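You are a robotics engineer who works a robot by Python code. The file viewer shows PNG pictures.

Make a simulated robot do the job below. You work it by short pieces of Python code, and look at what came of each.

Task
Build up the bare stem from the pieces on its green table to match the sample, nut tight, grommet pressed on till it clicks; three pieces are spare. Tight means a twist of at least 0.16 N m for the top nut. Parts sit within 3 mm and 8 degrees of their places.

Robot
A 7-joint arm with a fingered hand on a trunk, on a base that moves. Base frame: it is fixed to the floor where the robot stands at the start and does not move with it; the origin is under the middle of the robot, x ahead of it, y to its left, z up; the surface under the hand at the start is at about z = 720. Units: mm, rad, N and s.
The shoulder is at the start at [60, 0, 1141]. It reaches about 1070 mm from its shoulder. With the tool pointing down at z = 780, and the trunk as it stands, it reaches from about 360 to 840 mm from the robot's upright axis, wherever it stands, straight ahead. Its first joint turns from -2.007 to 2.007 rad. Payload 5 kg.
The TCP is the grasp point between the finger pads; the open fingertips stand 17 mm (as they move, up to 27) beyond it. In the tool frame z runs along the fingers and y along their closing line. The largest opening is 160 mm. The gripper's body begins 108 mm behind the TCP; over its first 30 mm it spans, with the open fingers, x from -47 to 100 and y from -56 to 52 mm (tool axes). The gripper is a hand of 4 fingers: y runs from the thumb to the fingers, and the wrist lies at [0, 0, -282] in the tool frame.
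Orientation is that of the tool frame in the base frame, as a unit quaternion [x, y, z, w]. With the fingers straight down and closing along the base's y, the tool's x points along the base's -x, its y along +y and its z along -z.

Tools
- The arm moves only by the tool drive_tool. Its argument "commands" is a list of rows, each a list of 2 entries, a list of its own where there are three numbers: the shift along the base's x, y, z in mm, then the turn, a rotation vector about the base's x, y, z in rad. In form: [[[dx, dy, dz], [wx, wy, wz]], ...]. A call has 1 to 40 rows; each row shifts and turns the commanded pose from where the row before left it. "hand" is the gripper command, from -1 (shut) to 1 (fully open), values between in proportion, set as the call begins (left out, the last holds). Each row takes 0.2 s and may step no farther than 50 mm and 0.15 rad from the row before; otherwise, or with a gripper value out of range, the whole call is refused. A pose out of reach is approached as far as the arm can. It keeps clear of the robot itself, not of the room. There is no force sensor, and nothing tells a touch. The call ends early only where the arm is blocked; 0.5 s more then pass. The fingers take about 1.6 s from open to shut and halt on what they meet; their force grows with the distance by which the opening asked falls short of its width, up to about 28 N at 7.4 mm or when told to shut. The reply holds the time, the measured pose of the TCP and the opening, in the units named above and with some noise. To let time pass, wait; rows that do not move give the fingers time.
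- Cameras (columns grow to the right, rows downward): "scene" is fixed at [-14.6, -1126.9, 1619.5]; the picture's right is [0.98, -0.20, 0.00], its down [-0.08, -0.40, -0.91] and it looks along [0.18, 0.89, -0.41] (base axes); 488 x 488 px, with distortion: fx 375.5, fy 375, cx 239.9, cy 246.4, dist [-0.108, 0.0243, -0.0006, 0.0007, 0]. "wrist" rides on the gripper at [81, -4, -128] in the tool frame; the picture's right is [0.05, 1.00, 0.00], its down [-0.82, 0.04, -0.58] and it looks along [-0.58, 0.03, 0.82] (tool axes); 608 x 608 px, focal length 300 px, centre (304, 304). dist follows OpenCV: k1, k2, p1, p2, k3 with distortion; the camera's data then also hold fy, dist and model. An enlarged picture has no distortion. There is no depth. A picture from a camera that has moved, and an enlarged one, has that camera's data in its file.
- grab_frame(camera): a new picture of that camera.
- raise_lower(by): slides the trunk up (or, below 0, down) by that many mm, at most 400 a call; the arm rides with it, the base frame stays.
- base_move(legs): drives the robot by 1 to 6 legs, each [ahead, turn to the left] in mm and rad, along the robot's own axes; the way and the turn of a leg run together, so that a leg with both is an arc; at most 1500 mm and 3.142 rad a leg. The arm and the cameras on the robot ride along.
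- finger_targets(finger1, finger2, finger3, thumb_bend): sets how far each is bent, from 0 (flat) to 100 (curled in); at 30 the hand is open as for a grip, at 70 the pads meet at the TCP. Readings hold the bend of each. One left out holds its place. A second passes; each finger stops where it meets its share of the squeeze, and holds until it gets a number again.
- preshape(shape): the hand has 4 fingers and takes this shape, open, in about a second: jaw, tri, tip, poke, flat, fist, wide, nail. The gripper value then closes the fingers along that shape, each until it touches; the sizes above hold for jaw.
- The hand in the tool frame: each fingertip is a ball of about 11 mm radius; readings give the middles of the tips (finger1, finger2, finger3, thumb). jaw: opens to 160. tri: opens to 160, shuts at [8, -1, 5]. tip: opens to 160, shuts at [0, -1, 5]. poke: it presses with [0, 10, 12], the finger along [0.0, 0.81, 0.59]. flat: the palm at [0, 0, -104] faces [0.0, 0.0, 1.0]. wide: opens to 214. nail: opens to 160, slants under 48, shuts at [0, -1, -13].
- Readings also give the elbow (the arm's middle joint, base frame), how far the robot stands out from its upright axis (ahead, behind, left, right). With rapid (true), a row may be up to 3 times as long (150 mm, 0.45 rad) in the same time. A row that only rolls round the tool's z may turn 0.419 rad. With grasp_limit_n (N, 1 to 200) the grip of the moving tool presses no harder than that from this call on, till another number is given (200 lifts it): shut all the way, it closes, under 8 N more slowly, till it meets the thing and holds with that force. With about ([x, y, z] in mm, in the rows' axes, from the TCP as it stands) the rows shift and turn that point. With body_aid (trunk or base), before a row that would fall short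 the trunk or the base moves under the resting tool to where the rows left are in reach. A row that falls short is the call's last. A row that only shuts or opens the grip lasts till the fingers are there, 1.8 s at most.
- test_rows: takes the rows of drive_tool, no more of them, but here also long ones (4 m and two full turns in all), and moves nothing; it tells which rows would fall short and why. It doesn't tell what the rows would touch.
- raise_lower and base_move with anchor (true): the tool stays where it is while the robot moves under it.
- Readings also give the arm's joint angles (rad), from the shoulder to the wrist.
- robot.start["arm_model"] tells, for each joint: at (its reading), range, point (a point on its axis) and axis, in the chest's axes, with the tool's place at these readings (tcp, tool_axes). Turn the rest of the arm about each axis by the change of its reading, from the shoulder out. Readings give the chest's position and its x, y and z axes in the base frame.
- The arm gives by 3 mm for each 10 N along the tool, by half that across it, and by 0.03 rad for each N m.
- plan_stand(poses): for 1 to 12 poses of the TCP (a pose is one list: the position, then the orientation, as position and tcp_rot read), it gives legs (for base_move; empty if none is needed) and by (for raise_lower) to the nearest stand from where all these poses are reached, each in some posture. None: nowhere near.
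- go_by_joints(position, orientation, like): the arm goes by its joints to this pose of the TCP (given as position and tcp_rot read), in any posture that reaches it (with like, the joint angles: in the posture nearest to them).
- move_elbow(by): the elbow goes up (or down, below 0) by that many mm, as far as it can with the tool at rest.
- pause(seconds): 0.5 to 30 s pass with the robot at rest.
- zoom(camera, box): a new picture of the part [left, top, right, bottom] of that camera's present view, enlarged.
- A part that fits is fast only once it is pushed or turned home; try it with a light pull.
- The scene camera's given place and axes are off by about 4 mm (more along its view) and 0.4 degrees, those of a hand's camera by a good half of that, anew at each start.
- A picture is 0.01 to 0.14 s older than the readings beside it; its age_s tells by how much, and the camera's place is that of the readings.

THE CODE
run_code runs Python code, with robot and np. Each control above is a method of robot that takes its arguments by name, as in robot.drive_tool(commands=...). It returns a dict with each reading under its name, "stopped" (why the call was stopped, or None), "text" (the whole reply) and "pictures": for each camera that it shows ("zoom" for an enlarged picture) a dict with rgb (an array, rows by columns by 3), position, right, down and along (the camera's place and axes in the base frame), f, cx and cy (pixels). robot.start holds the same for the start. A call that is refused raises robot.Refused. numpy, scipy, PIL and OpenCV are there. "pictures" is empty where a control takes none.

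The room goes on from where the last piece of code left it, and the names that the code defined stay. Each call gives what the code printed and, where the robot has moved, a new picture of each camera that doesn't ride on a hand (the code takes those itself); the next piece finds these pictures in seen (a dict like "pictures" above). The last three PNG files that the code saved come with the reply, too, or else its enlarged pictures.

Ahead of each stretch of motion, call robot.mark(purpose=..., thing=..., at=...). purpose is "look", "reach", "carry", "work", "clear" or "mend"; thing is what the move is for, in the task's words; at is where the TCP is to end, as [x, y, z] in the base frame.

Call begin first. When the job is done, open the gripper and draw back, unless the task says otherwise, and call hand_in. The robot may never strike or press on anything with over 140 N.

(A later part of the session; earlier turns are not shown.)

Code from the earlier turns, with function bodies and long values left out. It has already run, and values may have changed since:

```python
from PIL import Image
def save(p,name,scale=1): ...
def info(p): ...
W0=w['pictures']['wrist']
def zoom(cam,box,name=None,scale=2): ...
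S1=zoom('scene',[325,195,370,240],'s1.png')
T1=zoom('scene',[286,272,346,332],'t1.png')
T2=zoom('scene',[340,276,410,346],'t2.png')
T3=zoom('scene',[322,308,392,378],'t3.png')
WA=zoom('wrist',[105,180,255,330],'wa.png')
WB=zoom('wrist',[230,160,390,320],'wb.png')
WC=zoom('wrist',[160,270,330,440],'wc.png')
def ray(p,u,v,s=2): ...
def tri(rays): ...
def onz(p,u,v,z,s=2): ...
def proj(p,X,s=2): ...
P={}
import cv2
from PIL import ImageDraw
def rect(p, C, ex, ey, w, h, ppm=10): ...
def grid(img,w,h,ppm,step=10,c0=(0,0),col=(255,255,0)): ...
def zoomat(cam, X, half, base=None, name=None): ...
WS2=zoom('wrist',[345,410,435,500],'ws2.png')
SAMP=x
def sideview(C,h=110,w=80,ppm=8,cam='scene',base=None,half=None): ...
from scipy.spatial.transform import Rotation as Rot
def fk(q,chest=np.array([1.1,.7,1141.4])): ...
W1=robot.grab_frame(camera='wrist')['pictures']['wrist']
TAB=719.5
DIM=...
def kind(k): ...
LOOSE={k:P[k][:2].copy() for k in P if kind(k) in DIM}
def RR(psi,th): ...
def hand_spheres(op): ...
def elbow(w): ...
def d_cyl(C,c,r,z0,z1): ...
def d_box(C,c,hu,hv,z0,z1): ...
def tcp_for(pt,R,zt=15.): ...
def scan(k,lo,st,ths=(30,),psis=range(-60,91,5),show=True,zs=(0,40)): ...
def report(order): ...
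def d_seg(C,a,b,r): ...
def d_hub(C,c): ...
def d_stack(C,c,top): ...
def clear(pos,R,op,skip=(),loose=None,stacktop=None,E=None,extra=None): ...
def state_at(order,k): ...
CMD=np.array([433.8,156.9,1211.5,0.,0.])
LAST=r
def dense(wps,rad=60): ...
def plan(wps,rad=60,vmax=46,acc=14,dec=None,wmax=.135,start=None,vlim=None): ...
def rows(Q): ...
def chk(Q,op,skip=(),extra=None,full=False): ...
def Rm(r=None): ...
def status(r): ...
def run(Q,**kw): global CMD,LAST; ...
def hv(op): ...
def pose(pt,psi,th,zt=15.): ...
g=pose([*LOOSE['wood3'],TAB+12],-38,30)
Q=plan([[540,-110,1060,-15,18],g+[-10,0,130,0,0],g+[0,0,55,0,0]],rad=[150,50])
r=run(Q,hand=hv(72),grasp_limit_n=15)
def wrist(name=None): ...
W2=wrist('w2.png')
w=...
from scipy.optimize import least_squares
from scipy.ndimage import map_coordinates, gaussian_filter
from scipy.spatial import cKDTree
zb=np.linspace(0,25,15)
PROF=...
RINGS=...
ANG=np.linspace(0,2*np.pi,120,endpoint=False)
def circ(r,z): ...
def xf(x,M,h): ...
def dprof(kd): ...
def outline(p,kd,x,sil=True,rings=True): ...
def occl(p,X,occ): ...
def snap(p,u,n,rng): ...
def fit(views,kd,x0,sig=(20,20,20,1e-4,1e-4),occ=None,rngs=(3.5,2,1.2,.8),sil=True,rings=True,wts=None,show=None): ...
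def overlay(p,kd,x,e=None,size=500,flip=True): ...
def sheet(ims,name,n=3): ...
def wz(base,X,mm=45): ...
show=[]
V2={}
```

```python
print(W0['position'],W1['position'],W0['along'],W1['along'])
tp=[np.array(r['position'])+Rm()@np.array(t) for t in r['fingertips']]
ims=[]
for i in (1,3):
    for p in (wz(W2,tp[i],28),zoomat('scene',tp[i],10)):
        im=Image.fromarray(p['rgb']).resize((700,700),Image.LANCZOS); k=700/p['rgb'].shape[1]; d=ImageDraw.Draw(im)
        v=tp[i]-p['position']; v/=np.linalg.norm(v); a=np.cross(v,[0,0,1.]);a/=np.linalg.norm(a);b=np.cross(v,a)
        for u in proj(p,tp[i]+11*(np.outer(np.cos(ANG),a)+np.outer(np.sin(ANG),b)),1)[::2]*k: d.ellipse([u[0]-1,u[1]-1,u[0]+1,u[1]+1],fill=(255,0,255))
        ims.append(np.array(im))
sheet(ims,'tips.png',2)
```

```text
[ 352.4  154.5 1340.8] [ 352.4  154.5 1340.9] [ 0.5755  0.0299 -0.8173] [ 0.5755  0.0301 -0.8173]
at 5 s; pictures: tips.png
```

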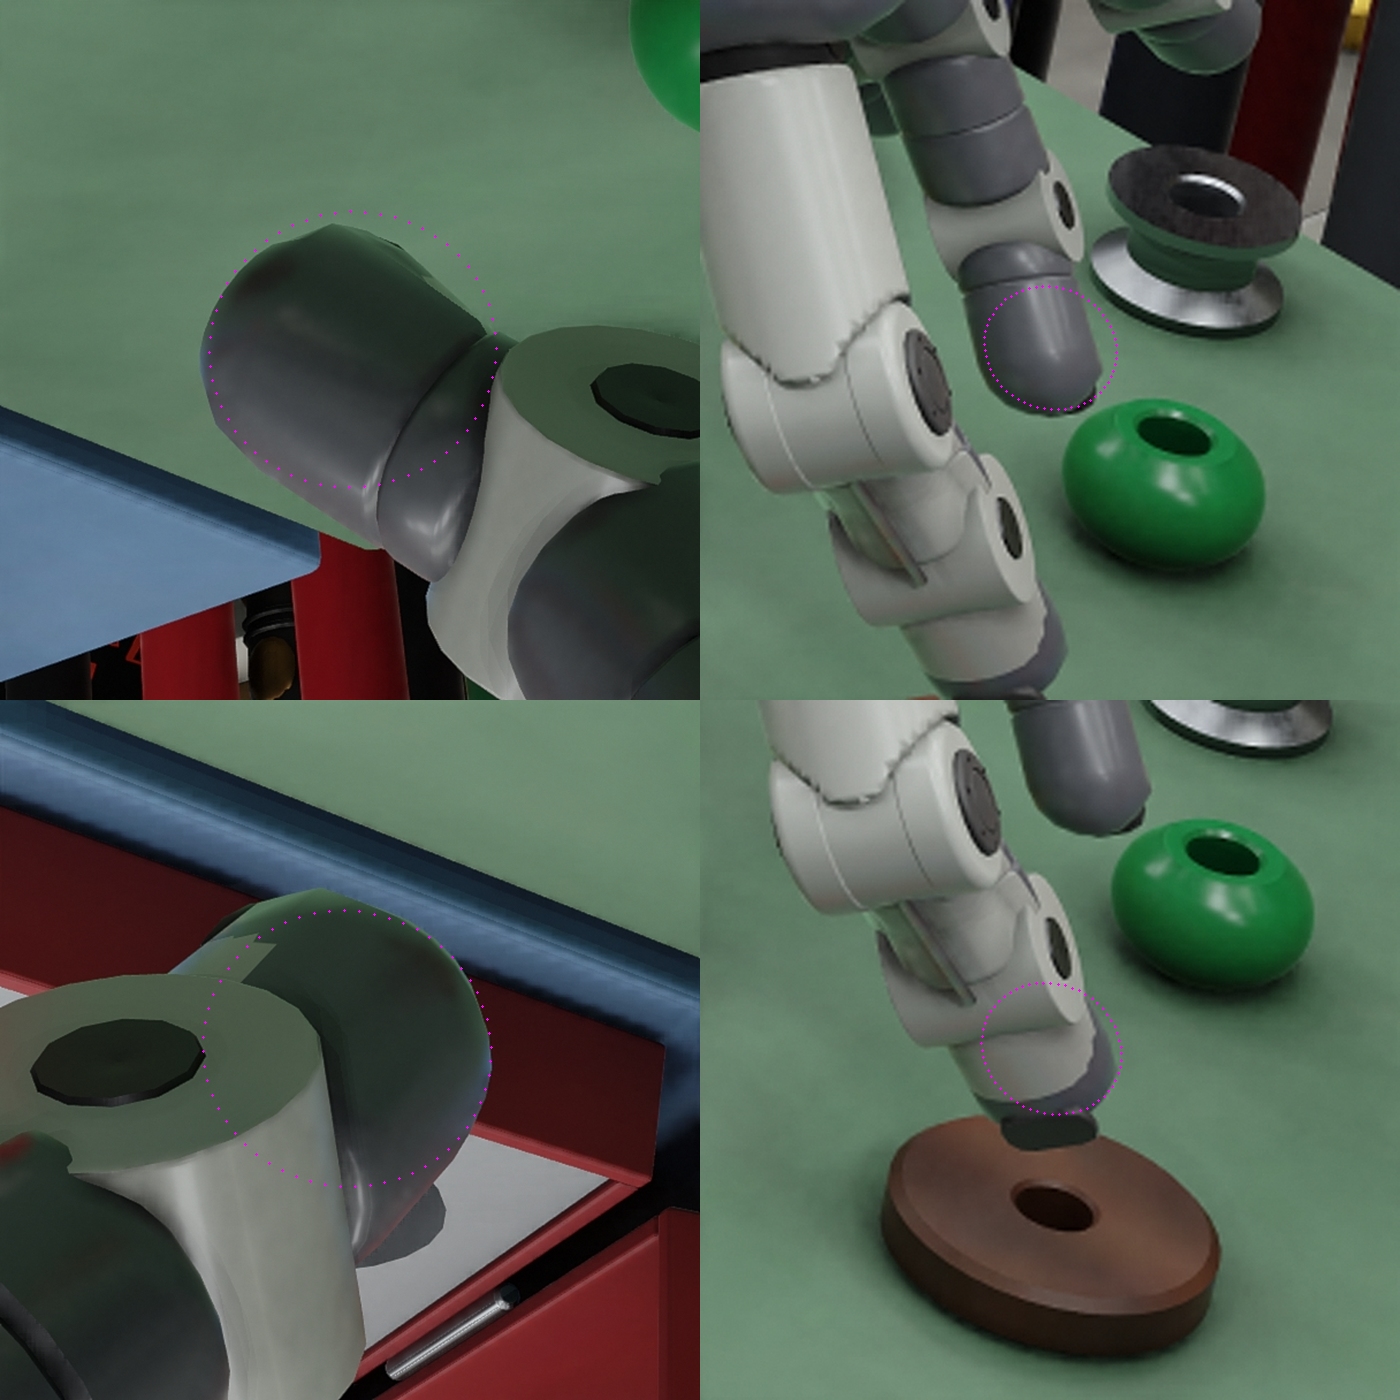

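```python
def camR(p): 
    R=np.stack([p['right'],p['down'],p['along']],1).astype(float); U,_,Vt=np.linalg.svd(R); return U@Vt
OBS=[]  # (view id, name, point in camera axes, lateral sigma, depth sigma)
VIEW={'S':(np.array(S1['position'],float),camR(S1)),'W0':(np.array(W0['position'],float),camR(W0)),'W2':(np.array(W2['position'],float),camR(W2))}
def addobs(vid,name,X,sl,sd):
    o,R=VIEW[vid]; OBS.append((vid,name,R.T@(np.array(X)-o),sl,sd))
def single(p,k,c,show=None,occ=None):
    kd=kind(k); sil=kd not in('onion','cone','bell')
    x,e,n=fit([p],kd,c,sig=(20,20,.01,1e-4,1e-4),rngs=(5,3,1.5,.8),sil=sil,show=show,occ=occ); return x[:3]+[0,0,DIM[kd][1]/2 if sil else DIM[kd][1]],e,n,sil
showS=[];showW=[]
SV={}
for k in LOOSE:
    c=np.r_[LOOSE[k],TAB]
    if k in('black',): continue
    best=None
    for p in (WA,WB,WC):
        u=proj(p,c,1); m=min(u.min(),608-u.max())
        if best is None or m>best[0]: best=(m,p)
    if best[0]>30 and k not in('wood2','red2'):
        X,e,n,sil=single(best[1],k,c); addobs('W0',k,X,.25,1e3); print(k,'W0',np.round(X,1),e,n,end=' | ')
    best=None
    for p in (T1,T2,T3):
        u=proj(p,c+[0,0,10],1); m=min(u.min(),488-u.max())
        if best is None or m>best[0]: best=(m,p)
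    if best[0]>20:
        X,e,n,sil=single(best[1],k,c); addobs('S',k,X,.3,1e3); print(k,'S',np.round(X,1),e,n,end='')
    print()
for k in ['wood3','white2','green','red2','onion']:
    c=np.r_[LOOSE[k],TAB]; p=V2[k] if k in V2 else wz(W2,c+[0,0,40],40)
    X,e,n,sil=single(p,k,c+[1,-2,0],show=showW); addobs('W2',k,X,.25,1e3); print(k,'W2',np.round(X,1),e,n)
def addpix(vid,name,p,u,v,sl,s=2,near=None):
    o,d=ray(p,u,v,s); addobs(vid,name,o+d*np.linalg.norm(near-o),sl,1e3)
addpix('S','tip',S1,386,597,.3,near=P['tip']); addpix('W0','tip',WC,620,882,.25,near=P['tip'])
addpix('S','samp',S1,635,82,.4,near=SAMP); addpix('W0','samp',WS2,697,1012,.3,near=SAMP)
sheet(showW,'fit.png',3)
```

```text
brassA W0 [555.6 232.8 724. ] 0.15 140 | brassA S [553.2 231.4 724. ] 0.06 139
nut W0 [632.8 262.8 739.5] 0.08 140 | nut S [629.4 260.5 739.5] 0.07 140
brassB W0 [689.7 279.9 724. ] 0.12 140 | brassB S [685.7 277.2 724. ] 0.08 138
cone W0 [704.5 204.7 755.5] 0.14 30 | cone S [700.4 202.1 755.5] 0.12 28
blue W0 [490.8 146.2 732. ] 0.15 140 | blue S [488.4 144.3 732. ] 0.13 140
red1 W0 [508.9  81.5 732. ] 0.02 140 | red1 S [506.2  79.8 732. ] 0.1 140
brassC W0 [5.663e+02 3.000e-01 7.240e+02] 0.21 140 | brassC S [ 5.636e+02 -3.000e-01  7.240e+02] 0.07 138
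grommet W0 [762. 208. 731.] 0.09 140 | grommet S [757.4 205.3 731. ] 0.07 140
wood1 W0 [850.  174.  725.5] 0.07 140 | wood1 S [844.1 171.7 725.5] 0.12 140
light W0 [755.4 113.2 725.5] 0.14 130 | light S [751.1 112.3 725.5] 0.04 140
white1 W0 [775.3  38.4 725. ] 0.1 140 | white1 S [770.4  37.8 725. ] 0.02 140
bell W0 [771.1 -31.  741.5] 0.1 59 | bell S [766.1 -32.7 741.5] 0.08 58
onion W0 [662.6 -75.5 763.5] 0.11 60 | onion S [658.6 -76.5 763.5] 0.07 56
wood3 W0 [ 804.4 -148.1  725.5] 0.14 140 | wood3 S [ 799.  -148.1  725.5] 0.18 140
white2 W0 [ 688.2 -158.9  725. ] 0.09 140 | white2 S [ 683.9 -158.   725. ] 0.11 140
green W0 [886.9 -70.7 732. ] 0.13 140 | green S [879.8 -74.4 732. ] 0.11 114
spool2 W0 [944.2   1.7 730.5] 0.13 139 | 
spool1 W0 [582.6 -88.6 730.5] 0.11 139 | spool1 S [579.5 -88.6 730.5] 0.06 138
brassD W0 [ 616.1 -206.2  724. ] 0.13 140 | brassD S [ 612.6 -206.2  724. ] 0.11 140
red2 S [ 708.9 -222.3  732. ] 0.11 112
wood2 S [872.5  64.5 725.5] 0.16 140
wood3 W2 [ 802.7 -149.9  725.5] 0.35 132
white2 W2 [ 686.3 -161.2  725. ] 0.08 98
green W2 [885.8 -72.7 732. ] 0.17 140
red2 W2 [ 712.9 -222.   732. ] 0.16 140
numpy/_core/fromnumeric.py:3860: RuntimeWarning: Mean of empty slice.
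  return _methods._mean(a, axis=axis, dtype=dtype,
numpy/_core/_methods.py:144: RuntimeWarning: invalid value encountered in scalar divide
  ret = ret.dtype.type(ret / rcount)
onion W2 [662.  -77.3 763.5] nan 0
at 5 s; pictures: fit.png
```

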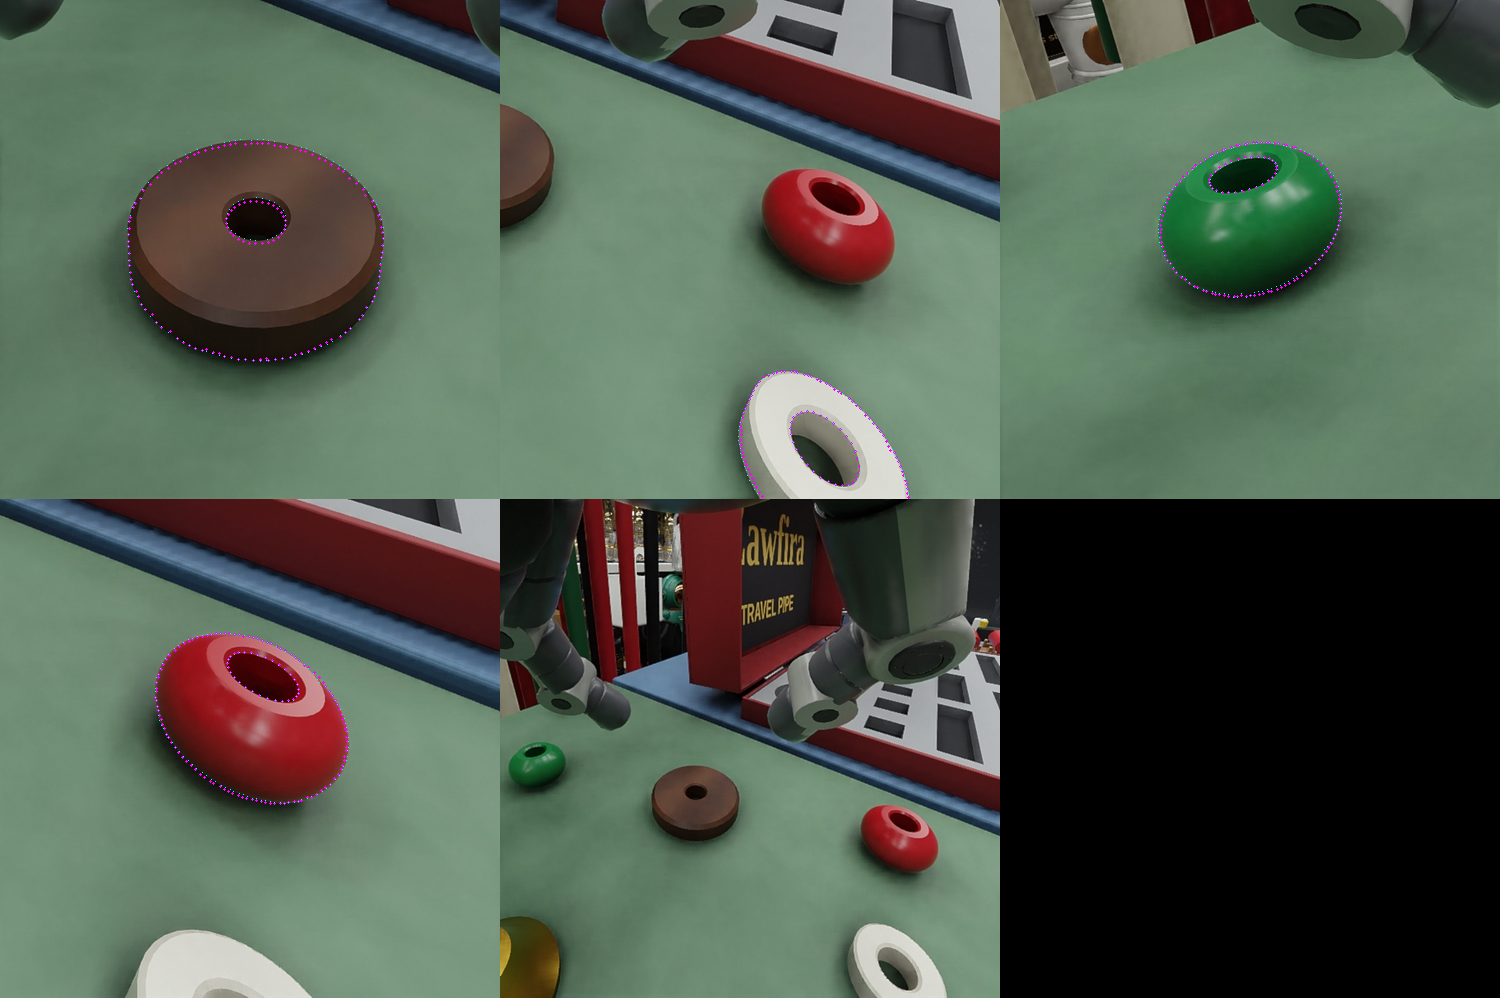

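```python
OBS=[o for o in OBS if not(o[0]=='W2' and o[1]=='onion')]
def hk(k): return DIM[kind(k)][1]*(1 if kind(k) in('onion','cone','bell') else .5)
CAL={'w':np.zeros(6),'s':np.zeros(6)}
def campose(o,R,e):
    return o+R@e[:3], R@Rot.from_rotvec(e[3:]).as_matrix()
def bundle(verbose=True):
    names=sorted({o[1] for o in OBS}); vids=[v for v in VIEW if v!='S']
    init={k:(np.r_[P[k][:2],TAB+hk(k)] if kind(k) in DIM else (SAMP if k=='samp' else P[k])) for k in names}
    x0=np.r_[np.zeros(12),TAB,np.zeros(6*len(vids)),np.concatenate([init[k] for k in names])]
    def un(x):
        return x[:6],x[6:12],x[12],dict(zip(vids,x[13:13+6*len(vids)].reshape(-1,6))),dict(zip(names,x[13+6*len(vids):].reshape(-1,3)))
    def f(x,only=False):
        ew,es,tz,ev,X=un(x); out=[]; cams={v:campose(*VIEW[v],es if v=='S' else ew+ev[v]) for v in VIEW}
        for v,k,c,sl,sd in OBS:
            o,R=cams[v]; q=R.T@(X[k]-o); d=c/np.linalg.norm(c); e=q-c; al=e@d; lat=e-al*d
            out+=list(lat/sl)+[al/sd]
        if only: return np.array(out).reshape(-1,4)
        out+=list(ew/np.array([1.5]*3+[.003]*3))+list(es/np.array([4,4,6]+[.007]*3))+[(tz-720)/3]
        for v in vids: out+=list(ev[v]/np.array([.5]*3+[.0015]*3))
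        for k in names:
            if kind(k) in DIM: out.append((X[k][2]-tz-hk(k))/.35)
        return np.array(out)
    s=least_squares(f,x0,loss='soft_l1',f_scale=2,x_scale='jac'); ew,es,tz,ev,X=un(s.x)
    cov=np.linalg.pinv(s.jac.T@s.jac); sd=np.sqrt(np.diag(cov))
    if verbose:
        print('wrist',np.round(ew,4),'sd',np.round(sd[:6],4));print('scene',np.round(es,4));print('table',round(tz,2),'sd',round(sd[12],2),'cost',round(s.cost,1))
        print({v:np.round(e,3).tolist() for v,e in ev.items()}); print({k:np.round(x,1).tolist() for k,x in X.items()})
        print('big',[(o[0],o[1],round(float(np.linalg.norm(r_)),1)) for o,r_ in zip(OBS,f(s.x,True)) if np.linalg.norm(r_)>2])
    return ew,es,tz,ev,X
ew,es,tz,ev,XB=bundle()
```

```text
wrist [ 0.0409 -0.3328 -0.2926  0.0019 -0.0016 -0.0008] sd [1.3149 1.2607 1.1726 0.0018 0.0019 0.0019]
scene [-2.3884e+00 -2.0615e+00 -8.5323e+00 -9.0000e-04  5.0000e-04 -2.5000e-03]
table 719.55 sd 1.48 cost 15.4
{'W0': [-0.163, -0.037, 0.06, 0.001, -0.0, 0.0], 'W2': [0.168, 0.0, -0.092, -0.0, -0.0, -0.0]}
{'bell': [768.8, -32.5, 741.4], 'blue': [488.9, 144.6, 731.8], 'brassA': [553.5, 231.1, 724.1], 'brassB': [687.2, 278.1, 724.0], 'brassC': [564.3, -1.2, 724.1], 'brassD': [614.1, -207.8, 724.1], 'cone': [702.2, 203.1, 755.5], 'green': [884.8, -72.5, 731.4], 'grommet': [759.5, 206.2, 731.0], 'light': [752.8, 111.8, 725.9], 'nut': [630.5, 261.1, 739.6], 'onion': [660.5, -76.9, 763.5], 'red1': [507.0, 79.9, 731.8], 'red2': [712.2, -222.5, 731.3], 'samp': [781.5, 302.6, 1147.3], 'spool1': [580.6, -90.0, 730.7], 'spool2': [941.1, 0.2, 730.6], 'tip': [635.0, 103.1, 1119.2], 'white1': [772.5, 37.1, 725.4], 'white2': [685.6, -160.0, 725.7], 'wood1': [846.9, 172.3, 725.7], 'wood2': [875.7, 65.1, 725.6], 'wood3': [801.6, -149.3, 725.8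]}
big [('S', 'green', 2.3)]
at 5 s; pictures: none, as the robot has not moved
```

```python
TAB=719.8
for k in XB:
    if k in LOOSE: LOOSE[k]=XB[k][:2].copy()
ROD=XB['tip'][:2].copy(); TIPZ=XB['tip'][2]; SAMP=XB['samp'].copy()
PIN=np.array([-0.3,-0.2,5.2])
def tcp_for(pt,R,zt=None): return np.array(pt,float)-R@PIN
def hand_spheres(op):
    S=[]
    def chain(pts,r):
        for a,b in zip(pts[:-1],pts[1:]):
            for t in np.linspace(0,1,4): S.append(list(np.array(a)*(1-t)+np.array(b)*t)+[r])
    h=op/2+11
    S.append([0,h,6,11]); chain([[0,h+13,-14],[0,h*.7+40,-48],[0,40,-105]],14)
    S.append([0,-h-2,4.5,13]); chain([[0,-h-14,-16],[0,-h*.7-42,-48],[0,-40,-105]],16)
    for x in (30,-30):
        S.append([x,124,-14,11]); chain([[x,112,-28],[x,88,-58],[x,40,-105]],13)
    S+= [[0,0,-138,50],[0,-25,-125,32],[20,28,-125,28],[-20,28,-125,28],[86,-4,-134,20],[60,-4,-136,10],[0,0,-190,33],[0,0,-230,40],[0,0,-282,58]]
    return np.array(S,float)
CMD[:3]=LAST['position']   # rows are relative, so plan from the measured pose
g=pose([*LOOSE['wood3'],TAB+12.9],-38,30); print(g)
Q=plan([g+[0,0,25,0,0],g],rad=20,vmax=25,acc=10,dec=5)
chk(Q,72,skip=('wood3',))
r=run(Q)
W3=wrist('w3.png')
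H=zoomat('scene',np.r_[LOOSE['wood3'],735],22,name='h.png')
```

```text
[ 799.48999704 -147.37827691  737.0533321   -38.           30.        ]
rows 7 min clearance (8.4, 'green/27') at row 7
t 6.8 stop None pos [801.3, -146.5, 738.5] err [1.8 0.9 1.4] rot err [0.0003 0.0017 0.0031] grip 71.6 tips [-0.3, 46.1, 6.0] [-0.6, -48.0, 4.5] q [-0.117, 1.154, -0.325, 1.37, -0.218, 0.265, -0.792] elbow [427.7, 27.2, 1266.5] chest z 1141.5
at 7 s; pictures: scene, w3.png, h.png
```

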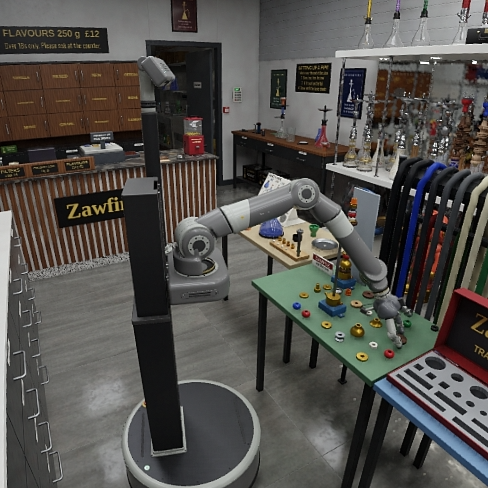

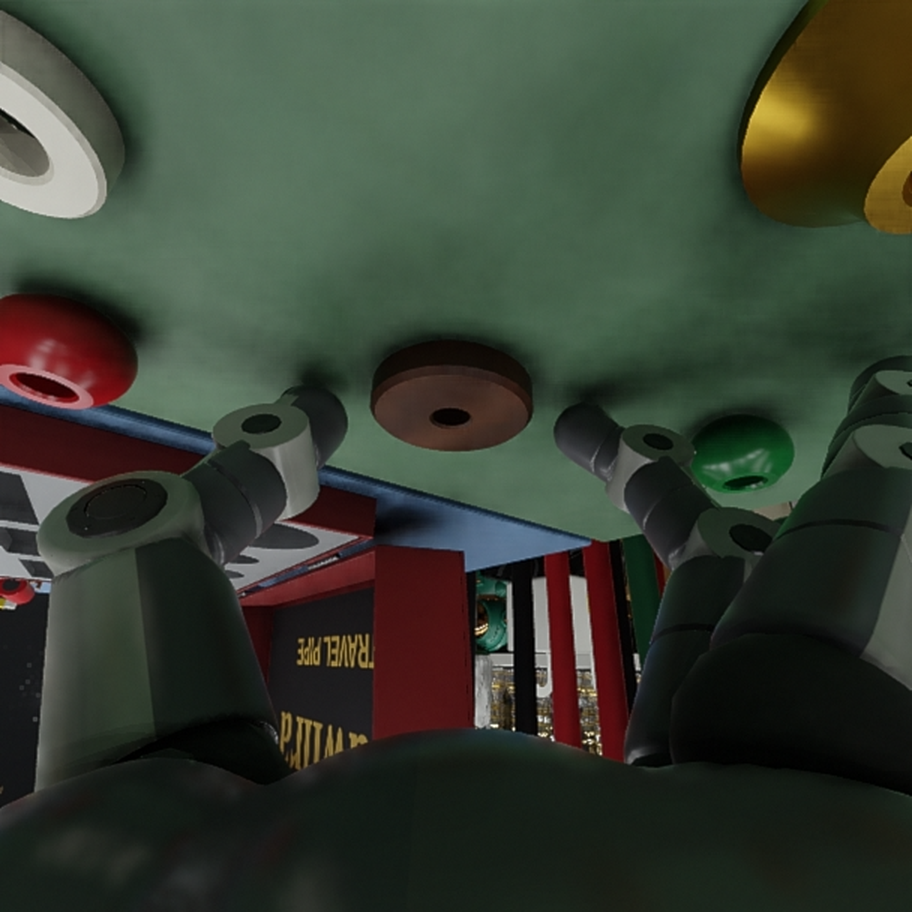

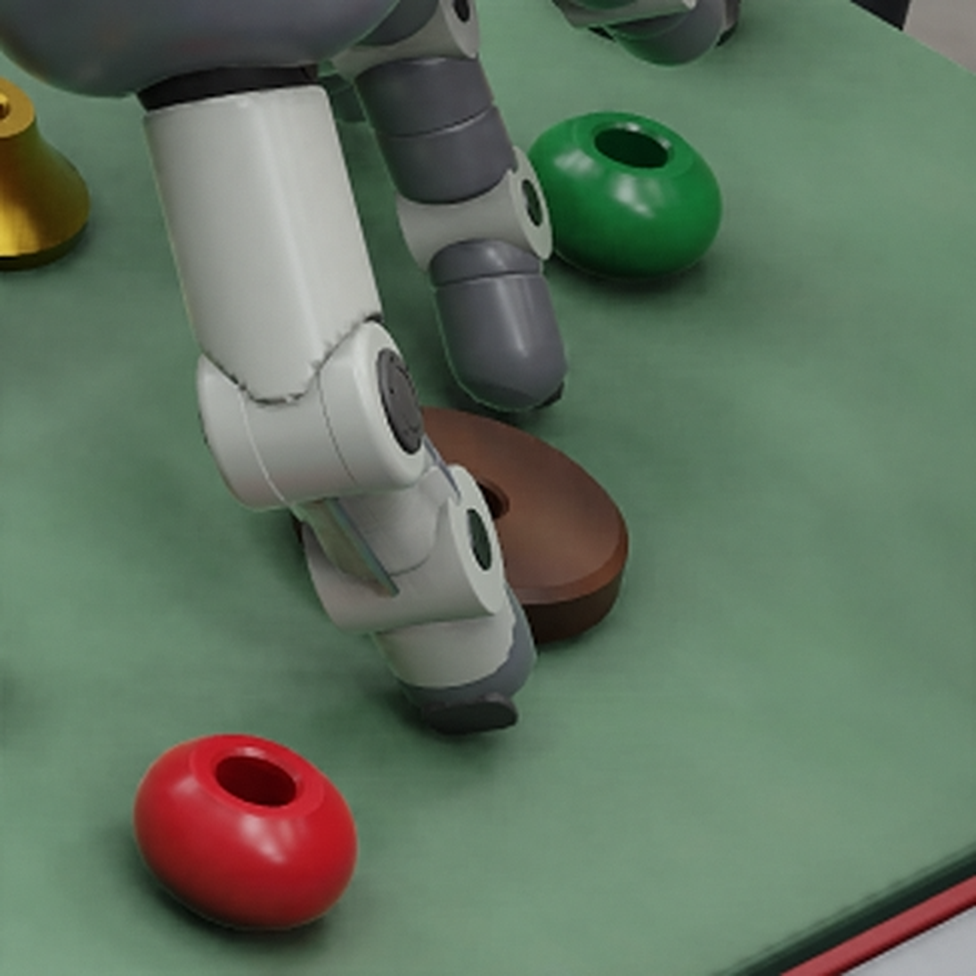

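```python
VIEW['W3']=(np.array(W3['position'],float),camR(W3)); show=[]
for k in ['wood3','green','red2']:
    c=np.r_[LOOSE[k],TAB]; p=wz(W3,c+[0,0,8],45)
    X,e,n,sil=single(p,k,c,show=show); print(k,np.round(X,1),e,n)
    if k!='green': addobs('W3',k,X,.3,1e3)
ew,es,tz,ev,XB=bundle()
tp=[np.array(r['position'])+Rm()@np.array(t) for t in r['fingertips']]; print(np.round(tp,1))
for i in (1,3): show.append(np.array(Image.fromarray(wz(W3,tp[i],30)['rgb'][::-1,::-1]).resize((500,500))))
show.append(np.array(Image.fromarray(zoomat('scene',tp[3],10)['rgb']).resize((500,500))))
sheet(show,'fit.png',3)
print(fk(r['joint angles'])[0], Rm().T@(np.array(W3['position'])-np.array(r['position'])))
```

```text
wood3 [ 803.2 -150.5  725.8] 0.15 90
green [885.7 -73.1 732.3] 0.16 133
red2 [ 713.4 -222.4  732.3] 0.22 115
wrist [-0.0805 -0.3729 -0.4518  0.0018 -0.0018 -0.0008] sd [1.2914 1.2611 1.1696 0.0018 0.0018 0.0019]
scene [-2.4251e+00 -2.0872e+00 -9.0242e+00 -9.0000e-04  5.0000e-04 -2.5000e-03]
table 719.65 sd 1.41 cost 16.1
{'W0': [-0.183, -0.014, 0.058, 0.001, -0.0, 0.0], 'W2': [0.085, 0.144, 0.104, -0.0, -0.0, -0.001], 'W3': [0.087, -0.172, -0.217, 0.0, -0.0, 0.0]}
{'bell': [768.8, -32.8, 741.5], 'blue': [488.9, 144.3, 731.9], 'brassA': [553.5, 230.9, 724.2], 'brassB': [687.2, 277.8, 724.1], 'brassC': [564.3, -1.5, 724.2], 'brassD': [614.0, -208.1, 724.2], 'cone': [702.2, 202.8, 755.6], 'green': [884.8, -72.8, 731.5], 'grommet': [759.5, 205.9, 731.1], 'light': [752.8, 111.5, 726.0], 'nut': [630.5, 260.8, 739.6], 'onion': [660.5, -77.2, 763.6], 'red1': [506.9, 79.7, 731.9], 'red2': [712.2, -222.8, 731.5], 'samp': [781.5, 302.4, 1147.4], 'spool1': [580.5, -90.3, 730.8], 'spool2': [941.2, -0.1, 730.6], 'tip': [635.0, 102.9, 1119.3], 'white1': [772.5, 36.8, 725.5], 'white2': [685.5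, -160.3, 725.8], 'wood1': [846.9, 172.0, 725.8], 'wood2': [875.8, 64.8, 725.6], 'wood3': [801.6, -149.6, 725.9]}
big [('S', 'green', 2.3)]
[[ 851.5  -28.5  735.5]
 [ 832.1 -112.1  733.4]
 [ 892.2  -60.1  766.2]
 [ 774.  -186.1  734.9]]
[ 804.11398471 -145.72210907  740.36331408] [  78.67749343   -3.82529519 -127.74243282]
at 7 s; pictures: fit.png
```

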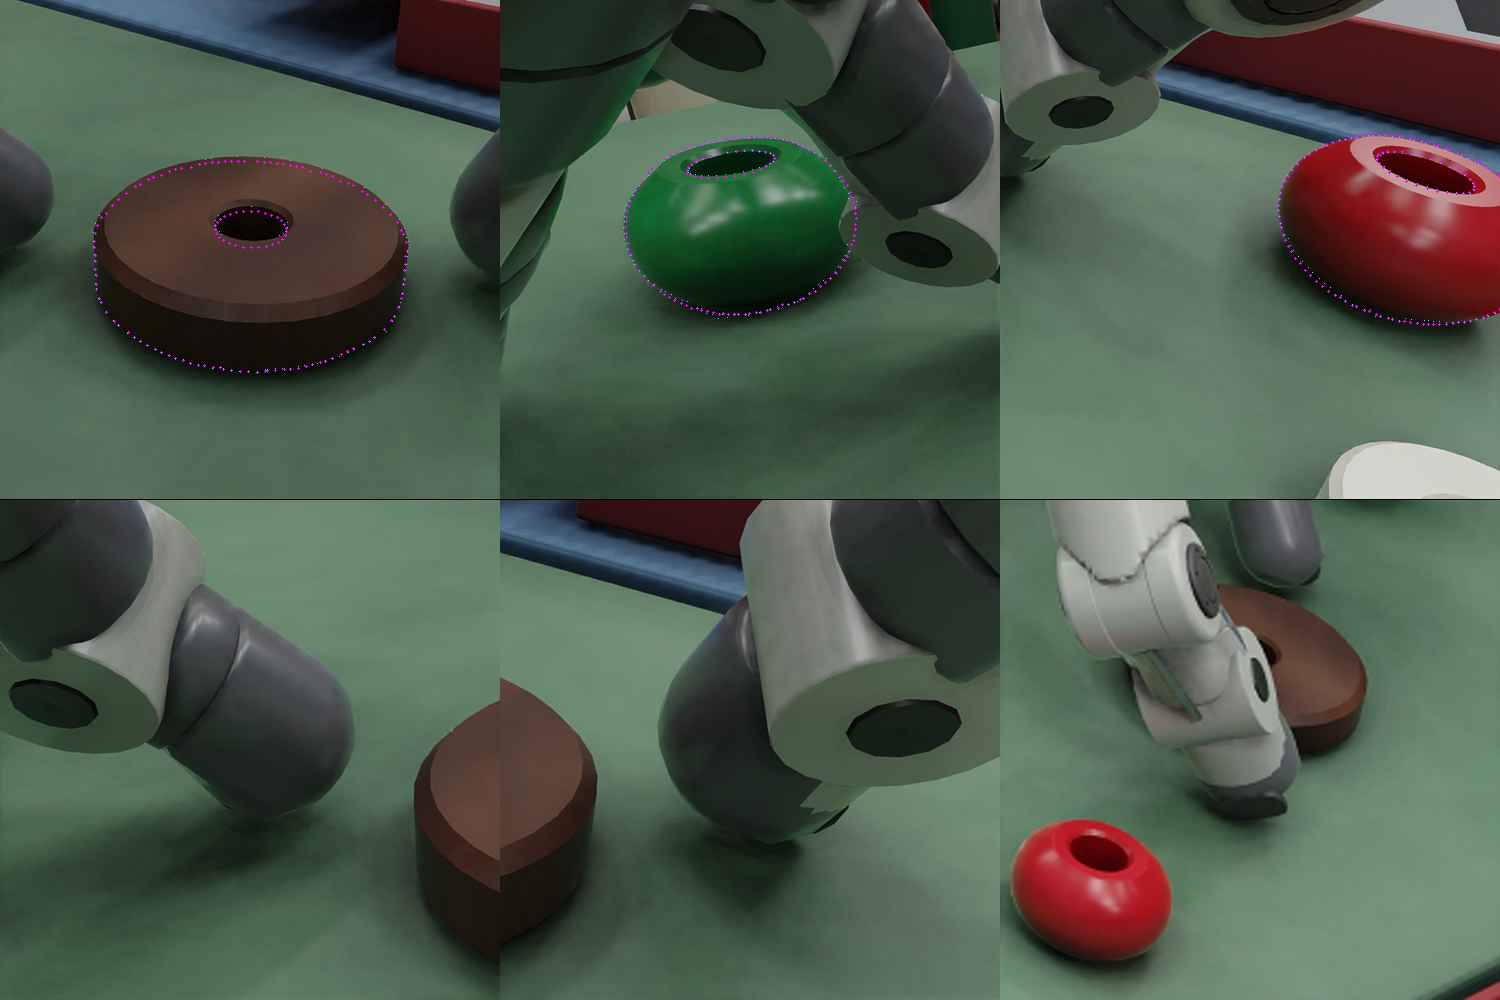

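```python
C0=np.array([81.,-4,-128]); RC=np.diag([-1.,1,-1]).T@camR(W0)   # camera axes in tool frame
def toolpose(p):
    R=camR(p)@RC.T; return np.array(p['position'])-R@C0,R
for p in (W0,W2,W3): print(np.round(toolpose(p)[0],1))
print(Rot.from_matrix(toolpose(W3)[1]@RR(-38,30).T).as_rotvec())
CMD[:3]=np.array([433.3,158.3,1212.6])+(np.array([795.738,-141.845,799.490])-[433.8,156.9,1211.5])+(g[:3]-[792.2,-140.4,798.6]); print(CMD)
PIN=np.array([0,-1,5.2])
PROF['wood']=[(26.5,0),(28,1.5),(28,11),(26.3,12.6)]; DIM['wood']=(56,12.6); RINGS['wood']=[(6.5,11.6)]
def true(name=None):
    p=wrist(name); t,R=toolpose(p); print('cam tcp',np.round(t,1),'err',np.round(t-CMD[:3],1),'rot',np.round(Rot.from_matrix(R@RR(*CMD[3:]).T).as_rotvec(),4)); return p,t,R
g=pose([801.6,-149.6,TAB+12.6],-38,30); print(g)
r=run(plan([g],vmax=4,acc=4))
r=run(np.array([CMD,CMD]),hand=-1,grasp_limit_n=14)
W4,t,R=true('w4.png')
```

```text
[ 433.4  158.5 1212.8]
[ 792.3 -140.7  798.9]
[ 802.7 -148.2  739.5]
[-0.00137814  0.00244679 -0.00093672]
[ 802.52799704 -147.42327691  739.0433321   -38.           30.        ]
[ 800.16683352 -147.21126941  736.9033321   -38.           30.        ]
t 7.4 stop None pos [800.8, -148.1, 738.9] err [ 0.6 -0.9  2. ] rot err [-0.0018 -0.0001  0.0004] grip 71.7 tips [0.7, 46.8, 6.2] [-0.6, -48.0, 4.5] q [-0.119, 1.154, -0.328, 1.379, -0.216, 0.253, -0.785] elbow [427.7, 32.4, 1262.6] chest z 1141.5
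t 8.1 stop None pos [800.7, -148.6, 739.2] err [ 0.5 -1.4  2.3] rot err [ 0.     -0.0007  0.0009] grip 63.9 tips [-0.4, 42.7, 4.9] [-0.2, -44.3, 4.4] q [-0.119, 1.152, -0.328, 1.381, -0.216, 0.253, -0.785] elbow [427.7, 32.4, 1262.6] chest z 1141.5
cam tcp [ 801.6 -146.8  739.7] err [1.4 0.4 2.8] rot [-0.0001 -0.0054  0.0007]
at 8 s; pictures: scene, w4.png
```

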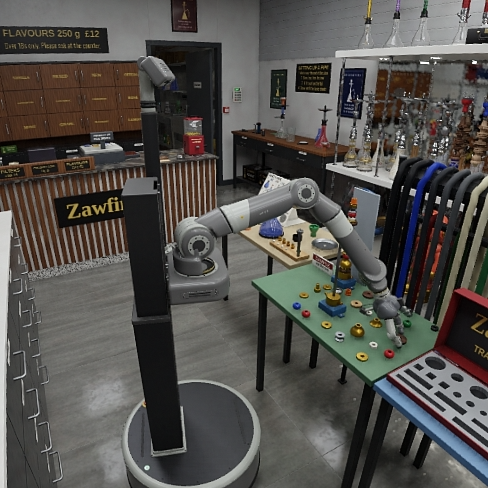

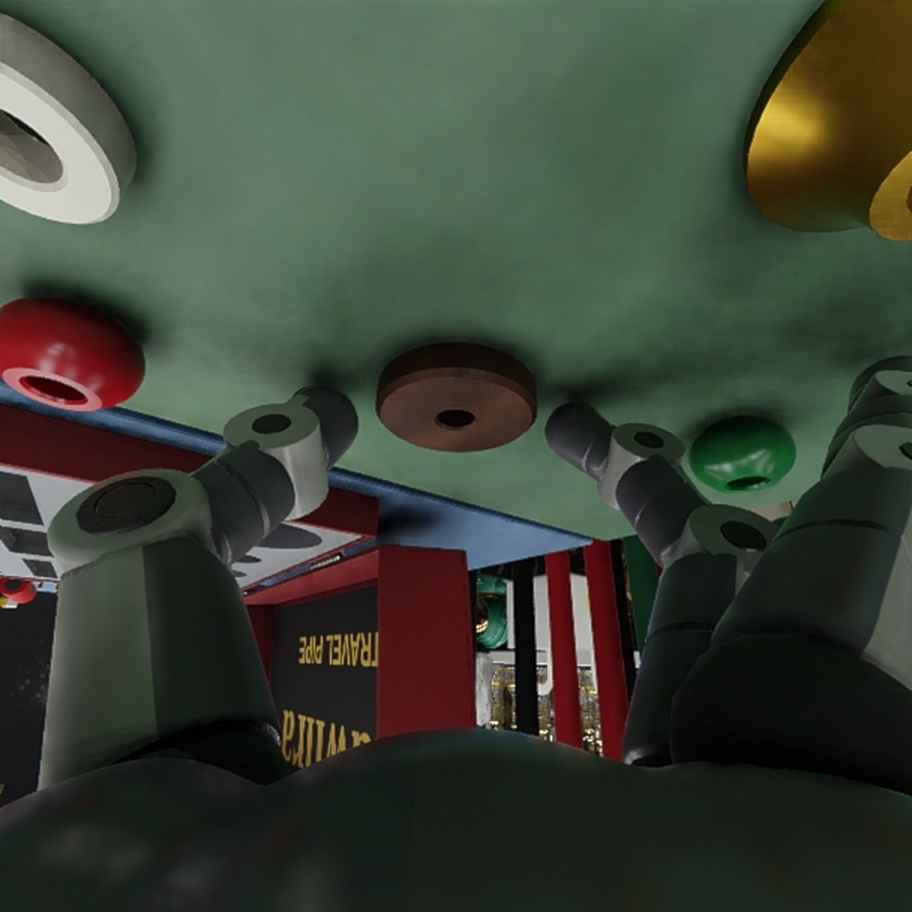

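```python
robot.mark(purpose='reach',thing='first dark wood disc',at=[800.2,-147.2,739.9])
r=run(np.array([CMD,CMD+[0,0,3,0,0],CMD+[0,0,3,0,0],CMD+[0,0,3,0,0]]))
W4,t,R=true()
p=wz(W4,t+R@PIN,60); Image.fromarray(p['rgb'][::-1,::-1]).resize((1000,1000),Image.LANCZOS).save('w4.png'); print(r['bend'])
```

```text
t 9.2 stop None pos [799.4, -147.4, 739.8] err [-0.8 -0.2 -0.1] rot err [-0.0021  0.0005  0.0028] grip 47.8 tips [0.0, 33.1, 6.4] [-0.4, -36.9, 4.3] q [-0.117, 1.148, -0.326, 1.381, -0.22, 0.26, -0.791] elbow [427.1, 32.6, 1266.1] chest z 1141.4
cam tcp [ 799.9 -148.1  742. ] err [-0.2 -0.9  2.1] rot [-0.002  -0.0013  0.0007]
[6.0, 59.0, 6.0, 58.0]
at 9 s; pictures: scene, w4.png
```

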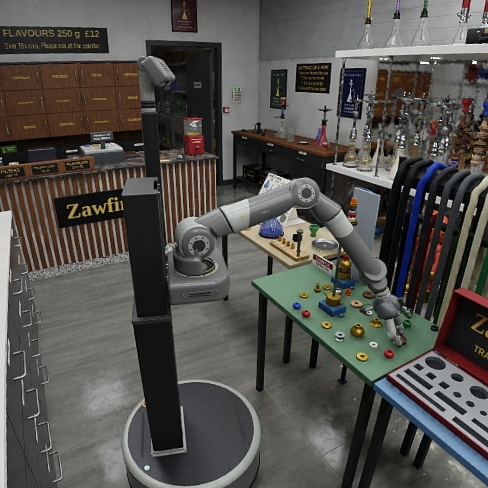

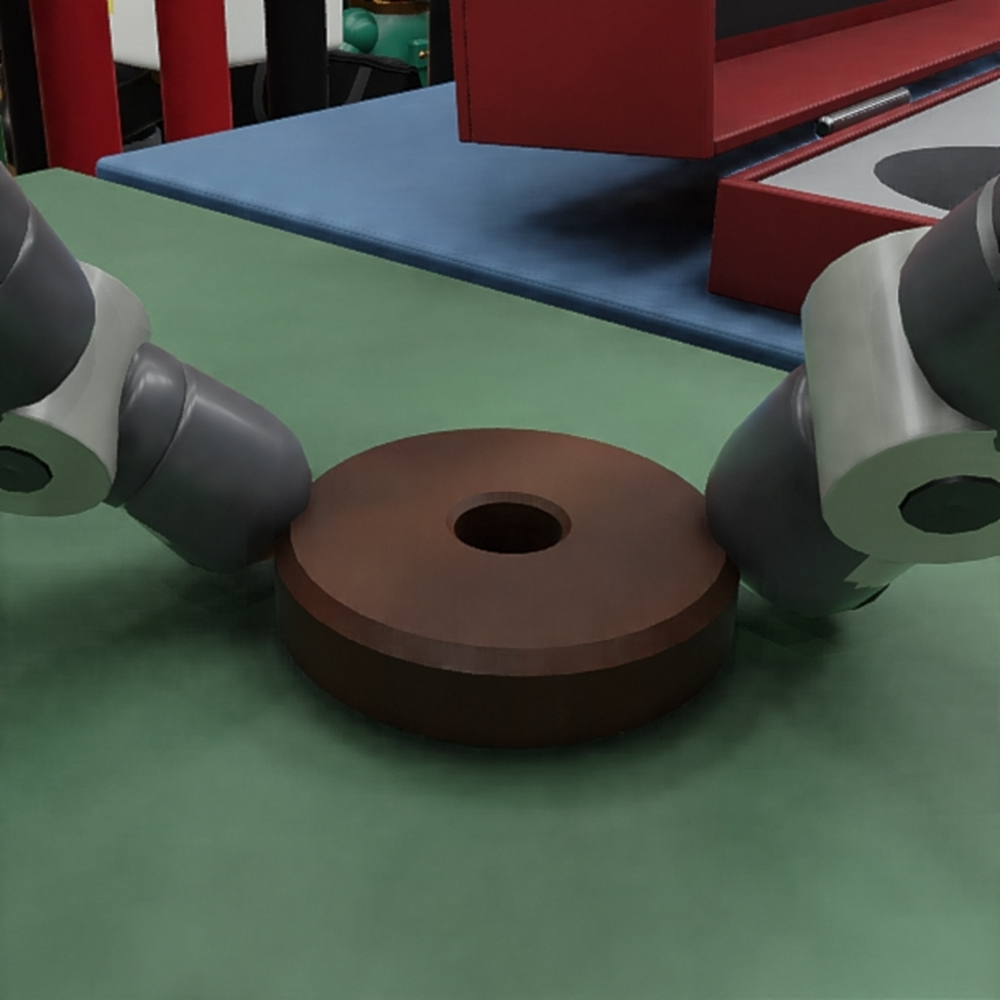

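```python
print(r['fingertips']); tp=[t+R@np.array(a) for a in r['fingertips']]; print(np.round(tp,1))
show=[]
c=np.r_[801.6,-149.6,TAB]; p=wz(W4,c+[0,0,8],45)
occ=np.array([[*tp[1],12],[*tp[3],13.5]])
print(fit([p],'wood',c,sig=(20,20,20,1e-4,1e-4),show=show,occ=occ))
print(fit([V2['wood3']],'wood',c,sig=(20,20,20,1e-4,1e-4),show=show))
show.append(np.array(Image.fromarray(wz(W4,tp[0],35)['rgb'][::-1,::-1]).resize((500,500))))
show.append(np.array(Image.fromarray(zoomat('scene',tp[0],14)['rgb']).resize((500,500))))
show.append(np.array(Image.fromarray(zoomat('scene',tp[3],14)['rgb']).resize((500,500))))
show.append(np.array(Image.fromarray(zoomat('scene',t+[0,40,40],45)['rgb']).resize((500,500))))
sheet(show,'fit.png',3)
```

```text
[[30.0, 118.7, -10.3], [0.0, 33.1, 6.4], [-30.2, 118.1, -10.4], [-0.4, -36.9, 4.3]]
[[ 848.4  -35.4  735.8]
 [ 822.8 -124.   736.5]
 [ 889.1  -67.8  766.1]
 [ 779.2 -178.7  738.6]]
(array([ 8.00345899e+02, -1.51097937e+02,  7.22303273e+02,  1.77571975e-07,
        9.91659144e-08]), 0.07, 119)
(array([ 8.02659187e+02, -1.49829033e+02,  7.19908951e+02,  8.10386007e-08,
        6.30181694e-08]), 0.09, 140)
at 9 s; pictures: fit.png
```

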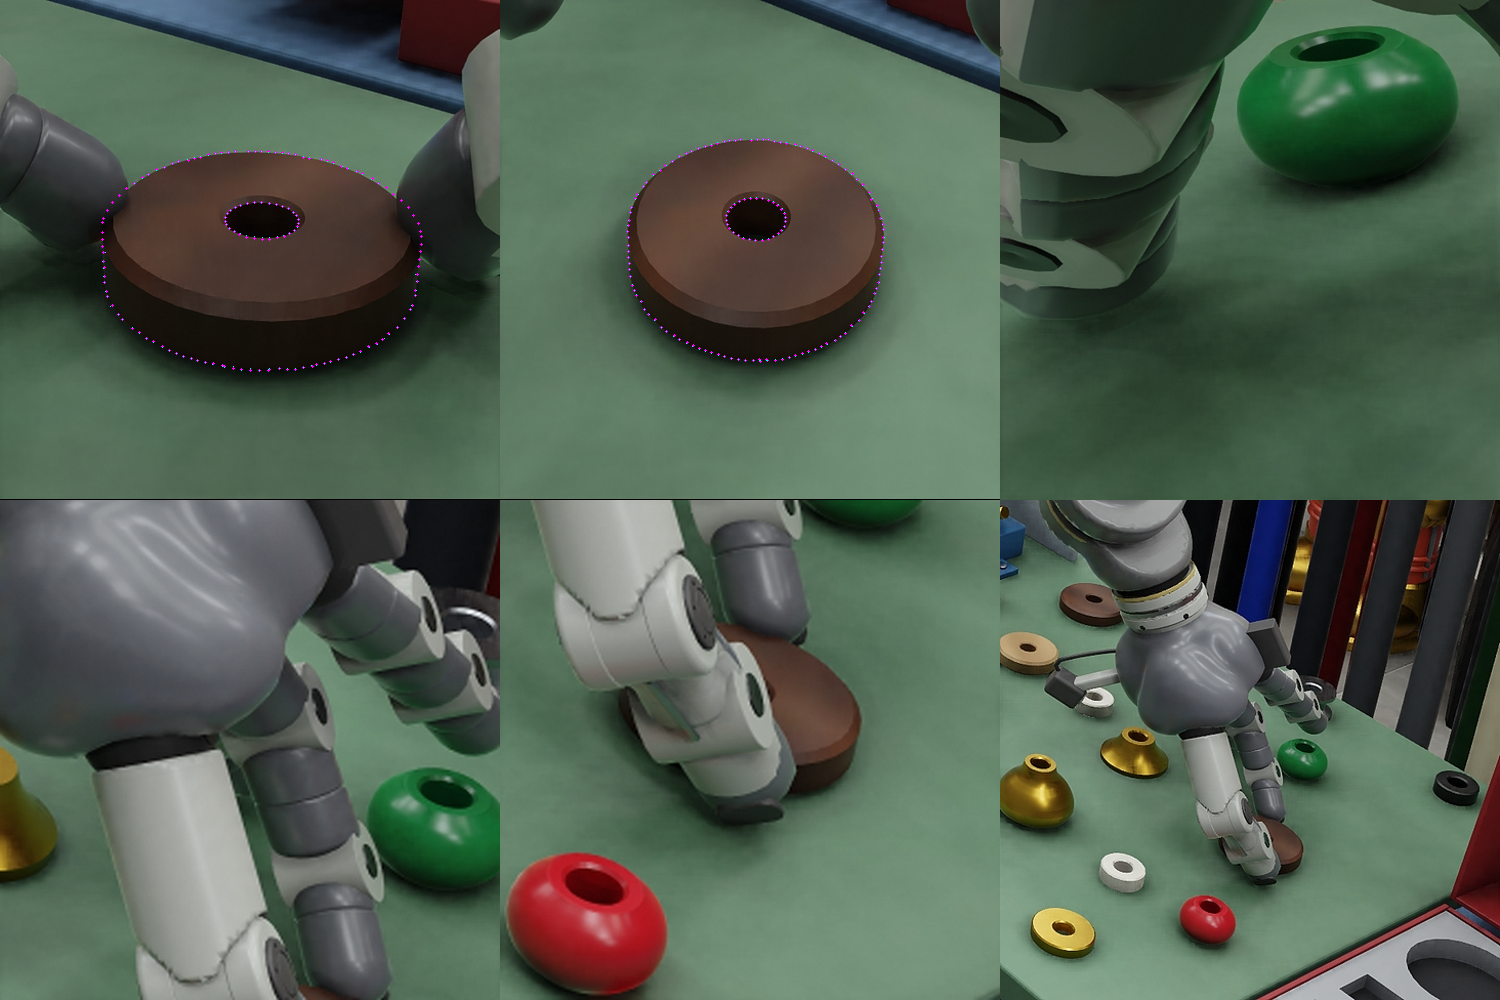

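```python
show=[]
for k in ['green','red2','white2','bell']:
    c=np.r_[XB[k][:2],TAB]; p=wz(W4,c+[0,0,8],40)
    print(k,fit([p],kind(k),c,sig=(20,20,20,1e-4,1e-4),sil=k!='bell',show=show),np.round(c,1))
c=np.r_[800.3,-151,722]; p=wz(W4,c+[0,0,8],45)
print('wood',fit([p],'wood',c,sig=(20,20,20,.2,.2),show=show,occ=occ))
T2b=zoom('scene',[340,276,410,346])
a=T2['rgb'][370:488,330:488]; b=T2b['rgb'][370:488,330:488]
show.append(np.array(Image.fromarray(((a.astype(int)+b)//2).astype(np.uint8)).resize((500,373),Image.LANCZOS)))
sheet(show,'fit.png',3)
for q in ([-0.14, 1.018, -0.332, 1.47, -0.232, 0.309, -0.826],[-0.117, 1.154, -0.325, 1.37, -0.218, 0.265, -0.792],[-0.119, 1.154, -0.328, 1.379, -0.216, 0.253, -0.785],[-0.119, 1.152, -0.328, 1.381, -0.216, 0.253, -0.785],r['joint angles']): print(np.round(fk(q,np.array([0,0,1141.4]))[0],1))
```

```text
green (array([ 8.85712396e+02, -7.22172579e+01,  7.21510627e+02,  2.01660952e-08,
        1.54279078e-07]), 0.14, 140) [884.8 -72.8 719.8]
red2 (array([ 7.12884718e+02, -2.23639188e+02,  7.20081763e+02,  1.50165829e-07,
       -6.51053752e-08]), 0.18, 122) [ 712.2 -222.8  719.8]
white2 (array([ 6.85582146e+02, -1.57119882e+02,  7.24634698e+02,  5.55998585e-09,
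        4.43076197e-08]), 0.08, 76) [ 685.5 -160.3  719.8]
bell (array([ 7.69524680e+02, -3.22692727e+01,  7.21372180e+02,  1.52342545e-10,
       -4.84276499e-09]), 0.02, 12) [768.8 -32.8 719.8]
wood (array([ 8.00098157e+02, -1.50883892e+02,  7.22485231e+02,  6.01936769e-03,
        1.59468809e-03]), 0.07, 120)
[ 791.8 -139.7  798.5]
[ 803.  -146.4  740.4]
[ 801.  -147.2  738.7]
[ 800.6 -147.3  739.5]
[ 800.4 -147.8  741.4]
at 9 s; pictures: fit.png
```

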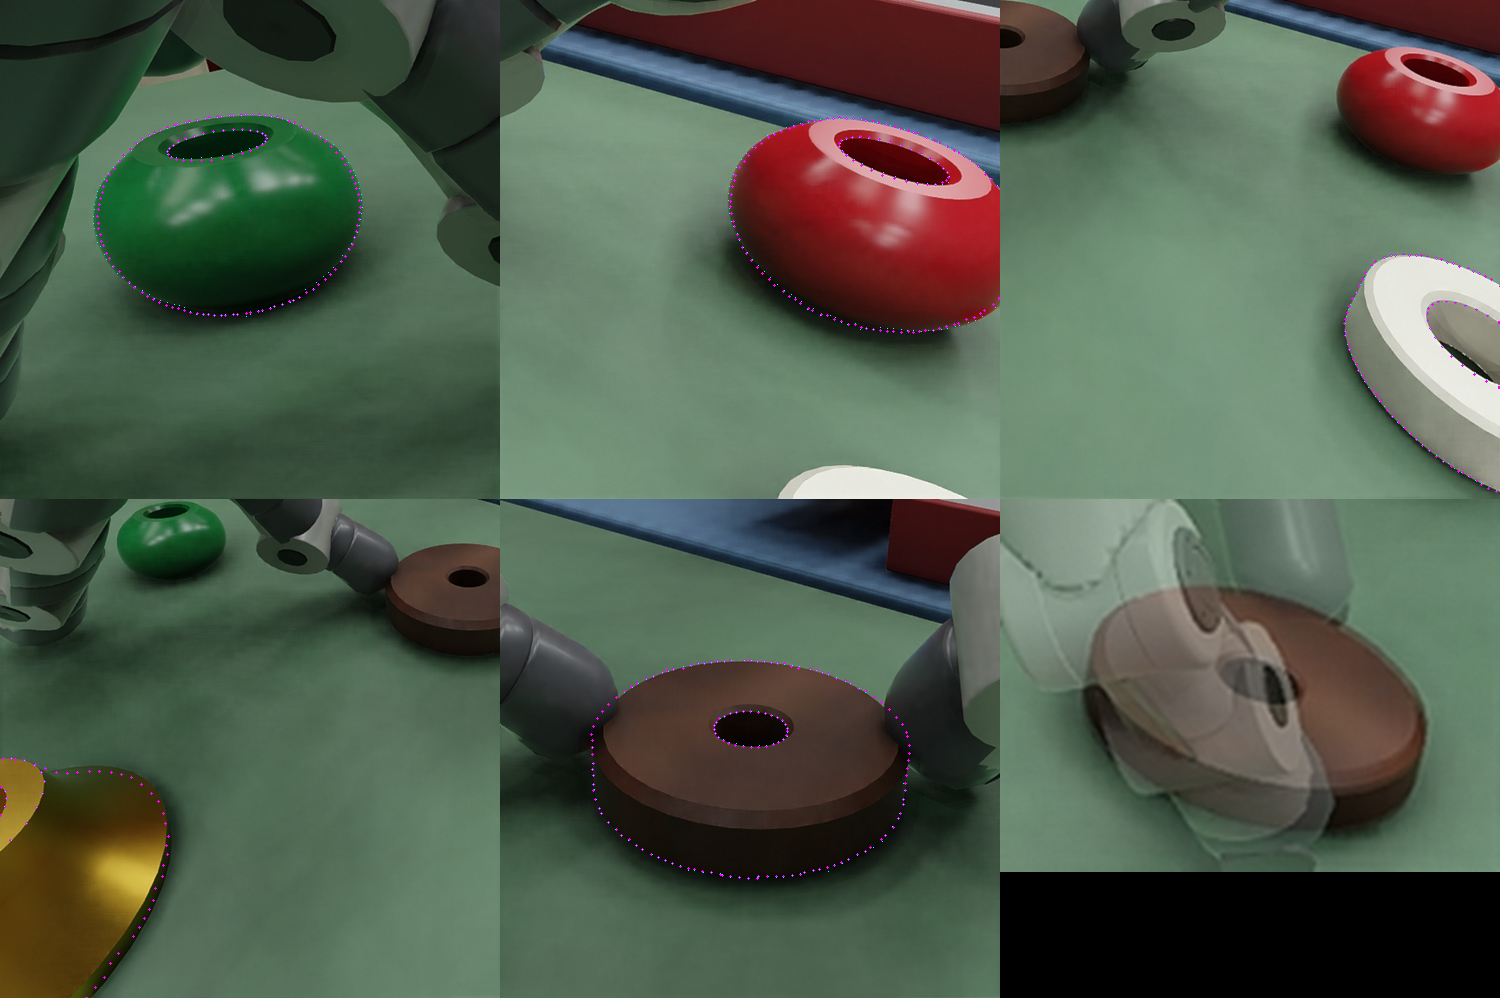

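```python
robot.mark(purpose='carry',thing='first dark wood disc',at=[632,103,806])
r=run(plan([CMD+[0,0,30,0,0]],vmax=12,acc=4))
W5,t,R=true()
p=wz(W5,t+R@PIN,60); Image.fromarray(p['rgb'][::-1,::-1]).resize((1000,1000),Image.LANCZOS).save('w4.png'); print(r['bend'])
```

```text
t 10.8 stop None pos [800.1, -148.2, 768.5] err [-0.1 -1.  -1.4] rot err [-0.001   0.0022  0.0008] grip 36.2 tips [0.6, 25.0, 5.2] [-0.1, -30.2, 3.0] q [-0.115, 1.089, -0.319, 1.41, -0.234, 0.29, -0.812] elbow [420.9, 30.0, 1286.1] chest z 1141.4
cam tcp [ 800.2 -147.2  769.5] err [-0.  -0.  -0.4] rot [ 0.001   0.0008 -0.0006]
[26.0, 63.0, 26.0, 61.0]
at 11 s; pictures: scene, w4.png
```

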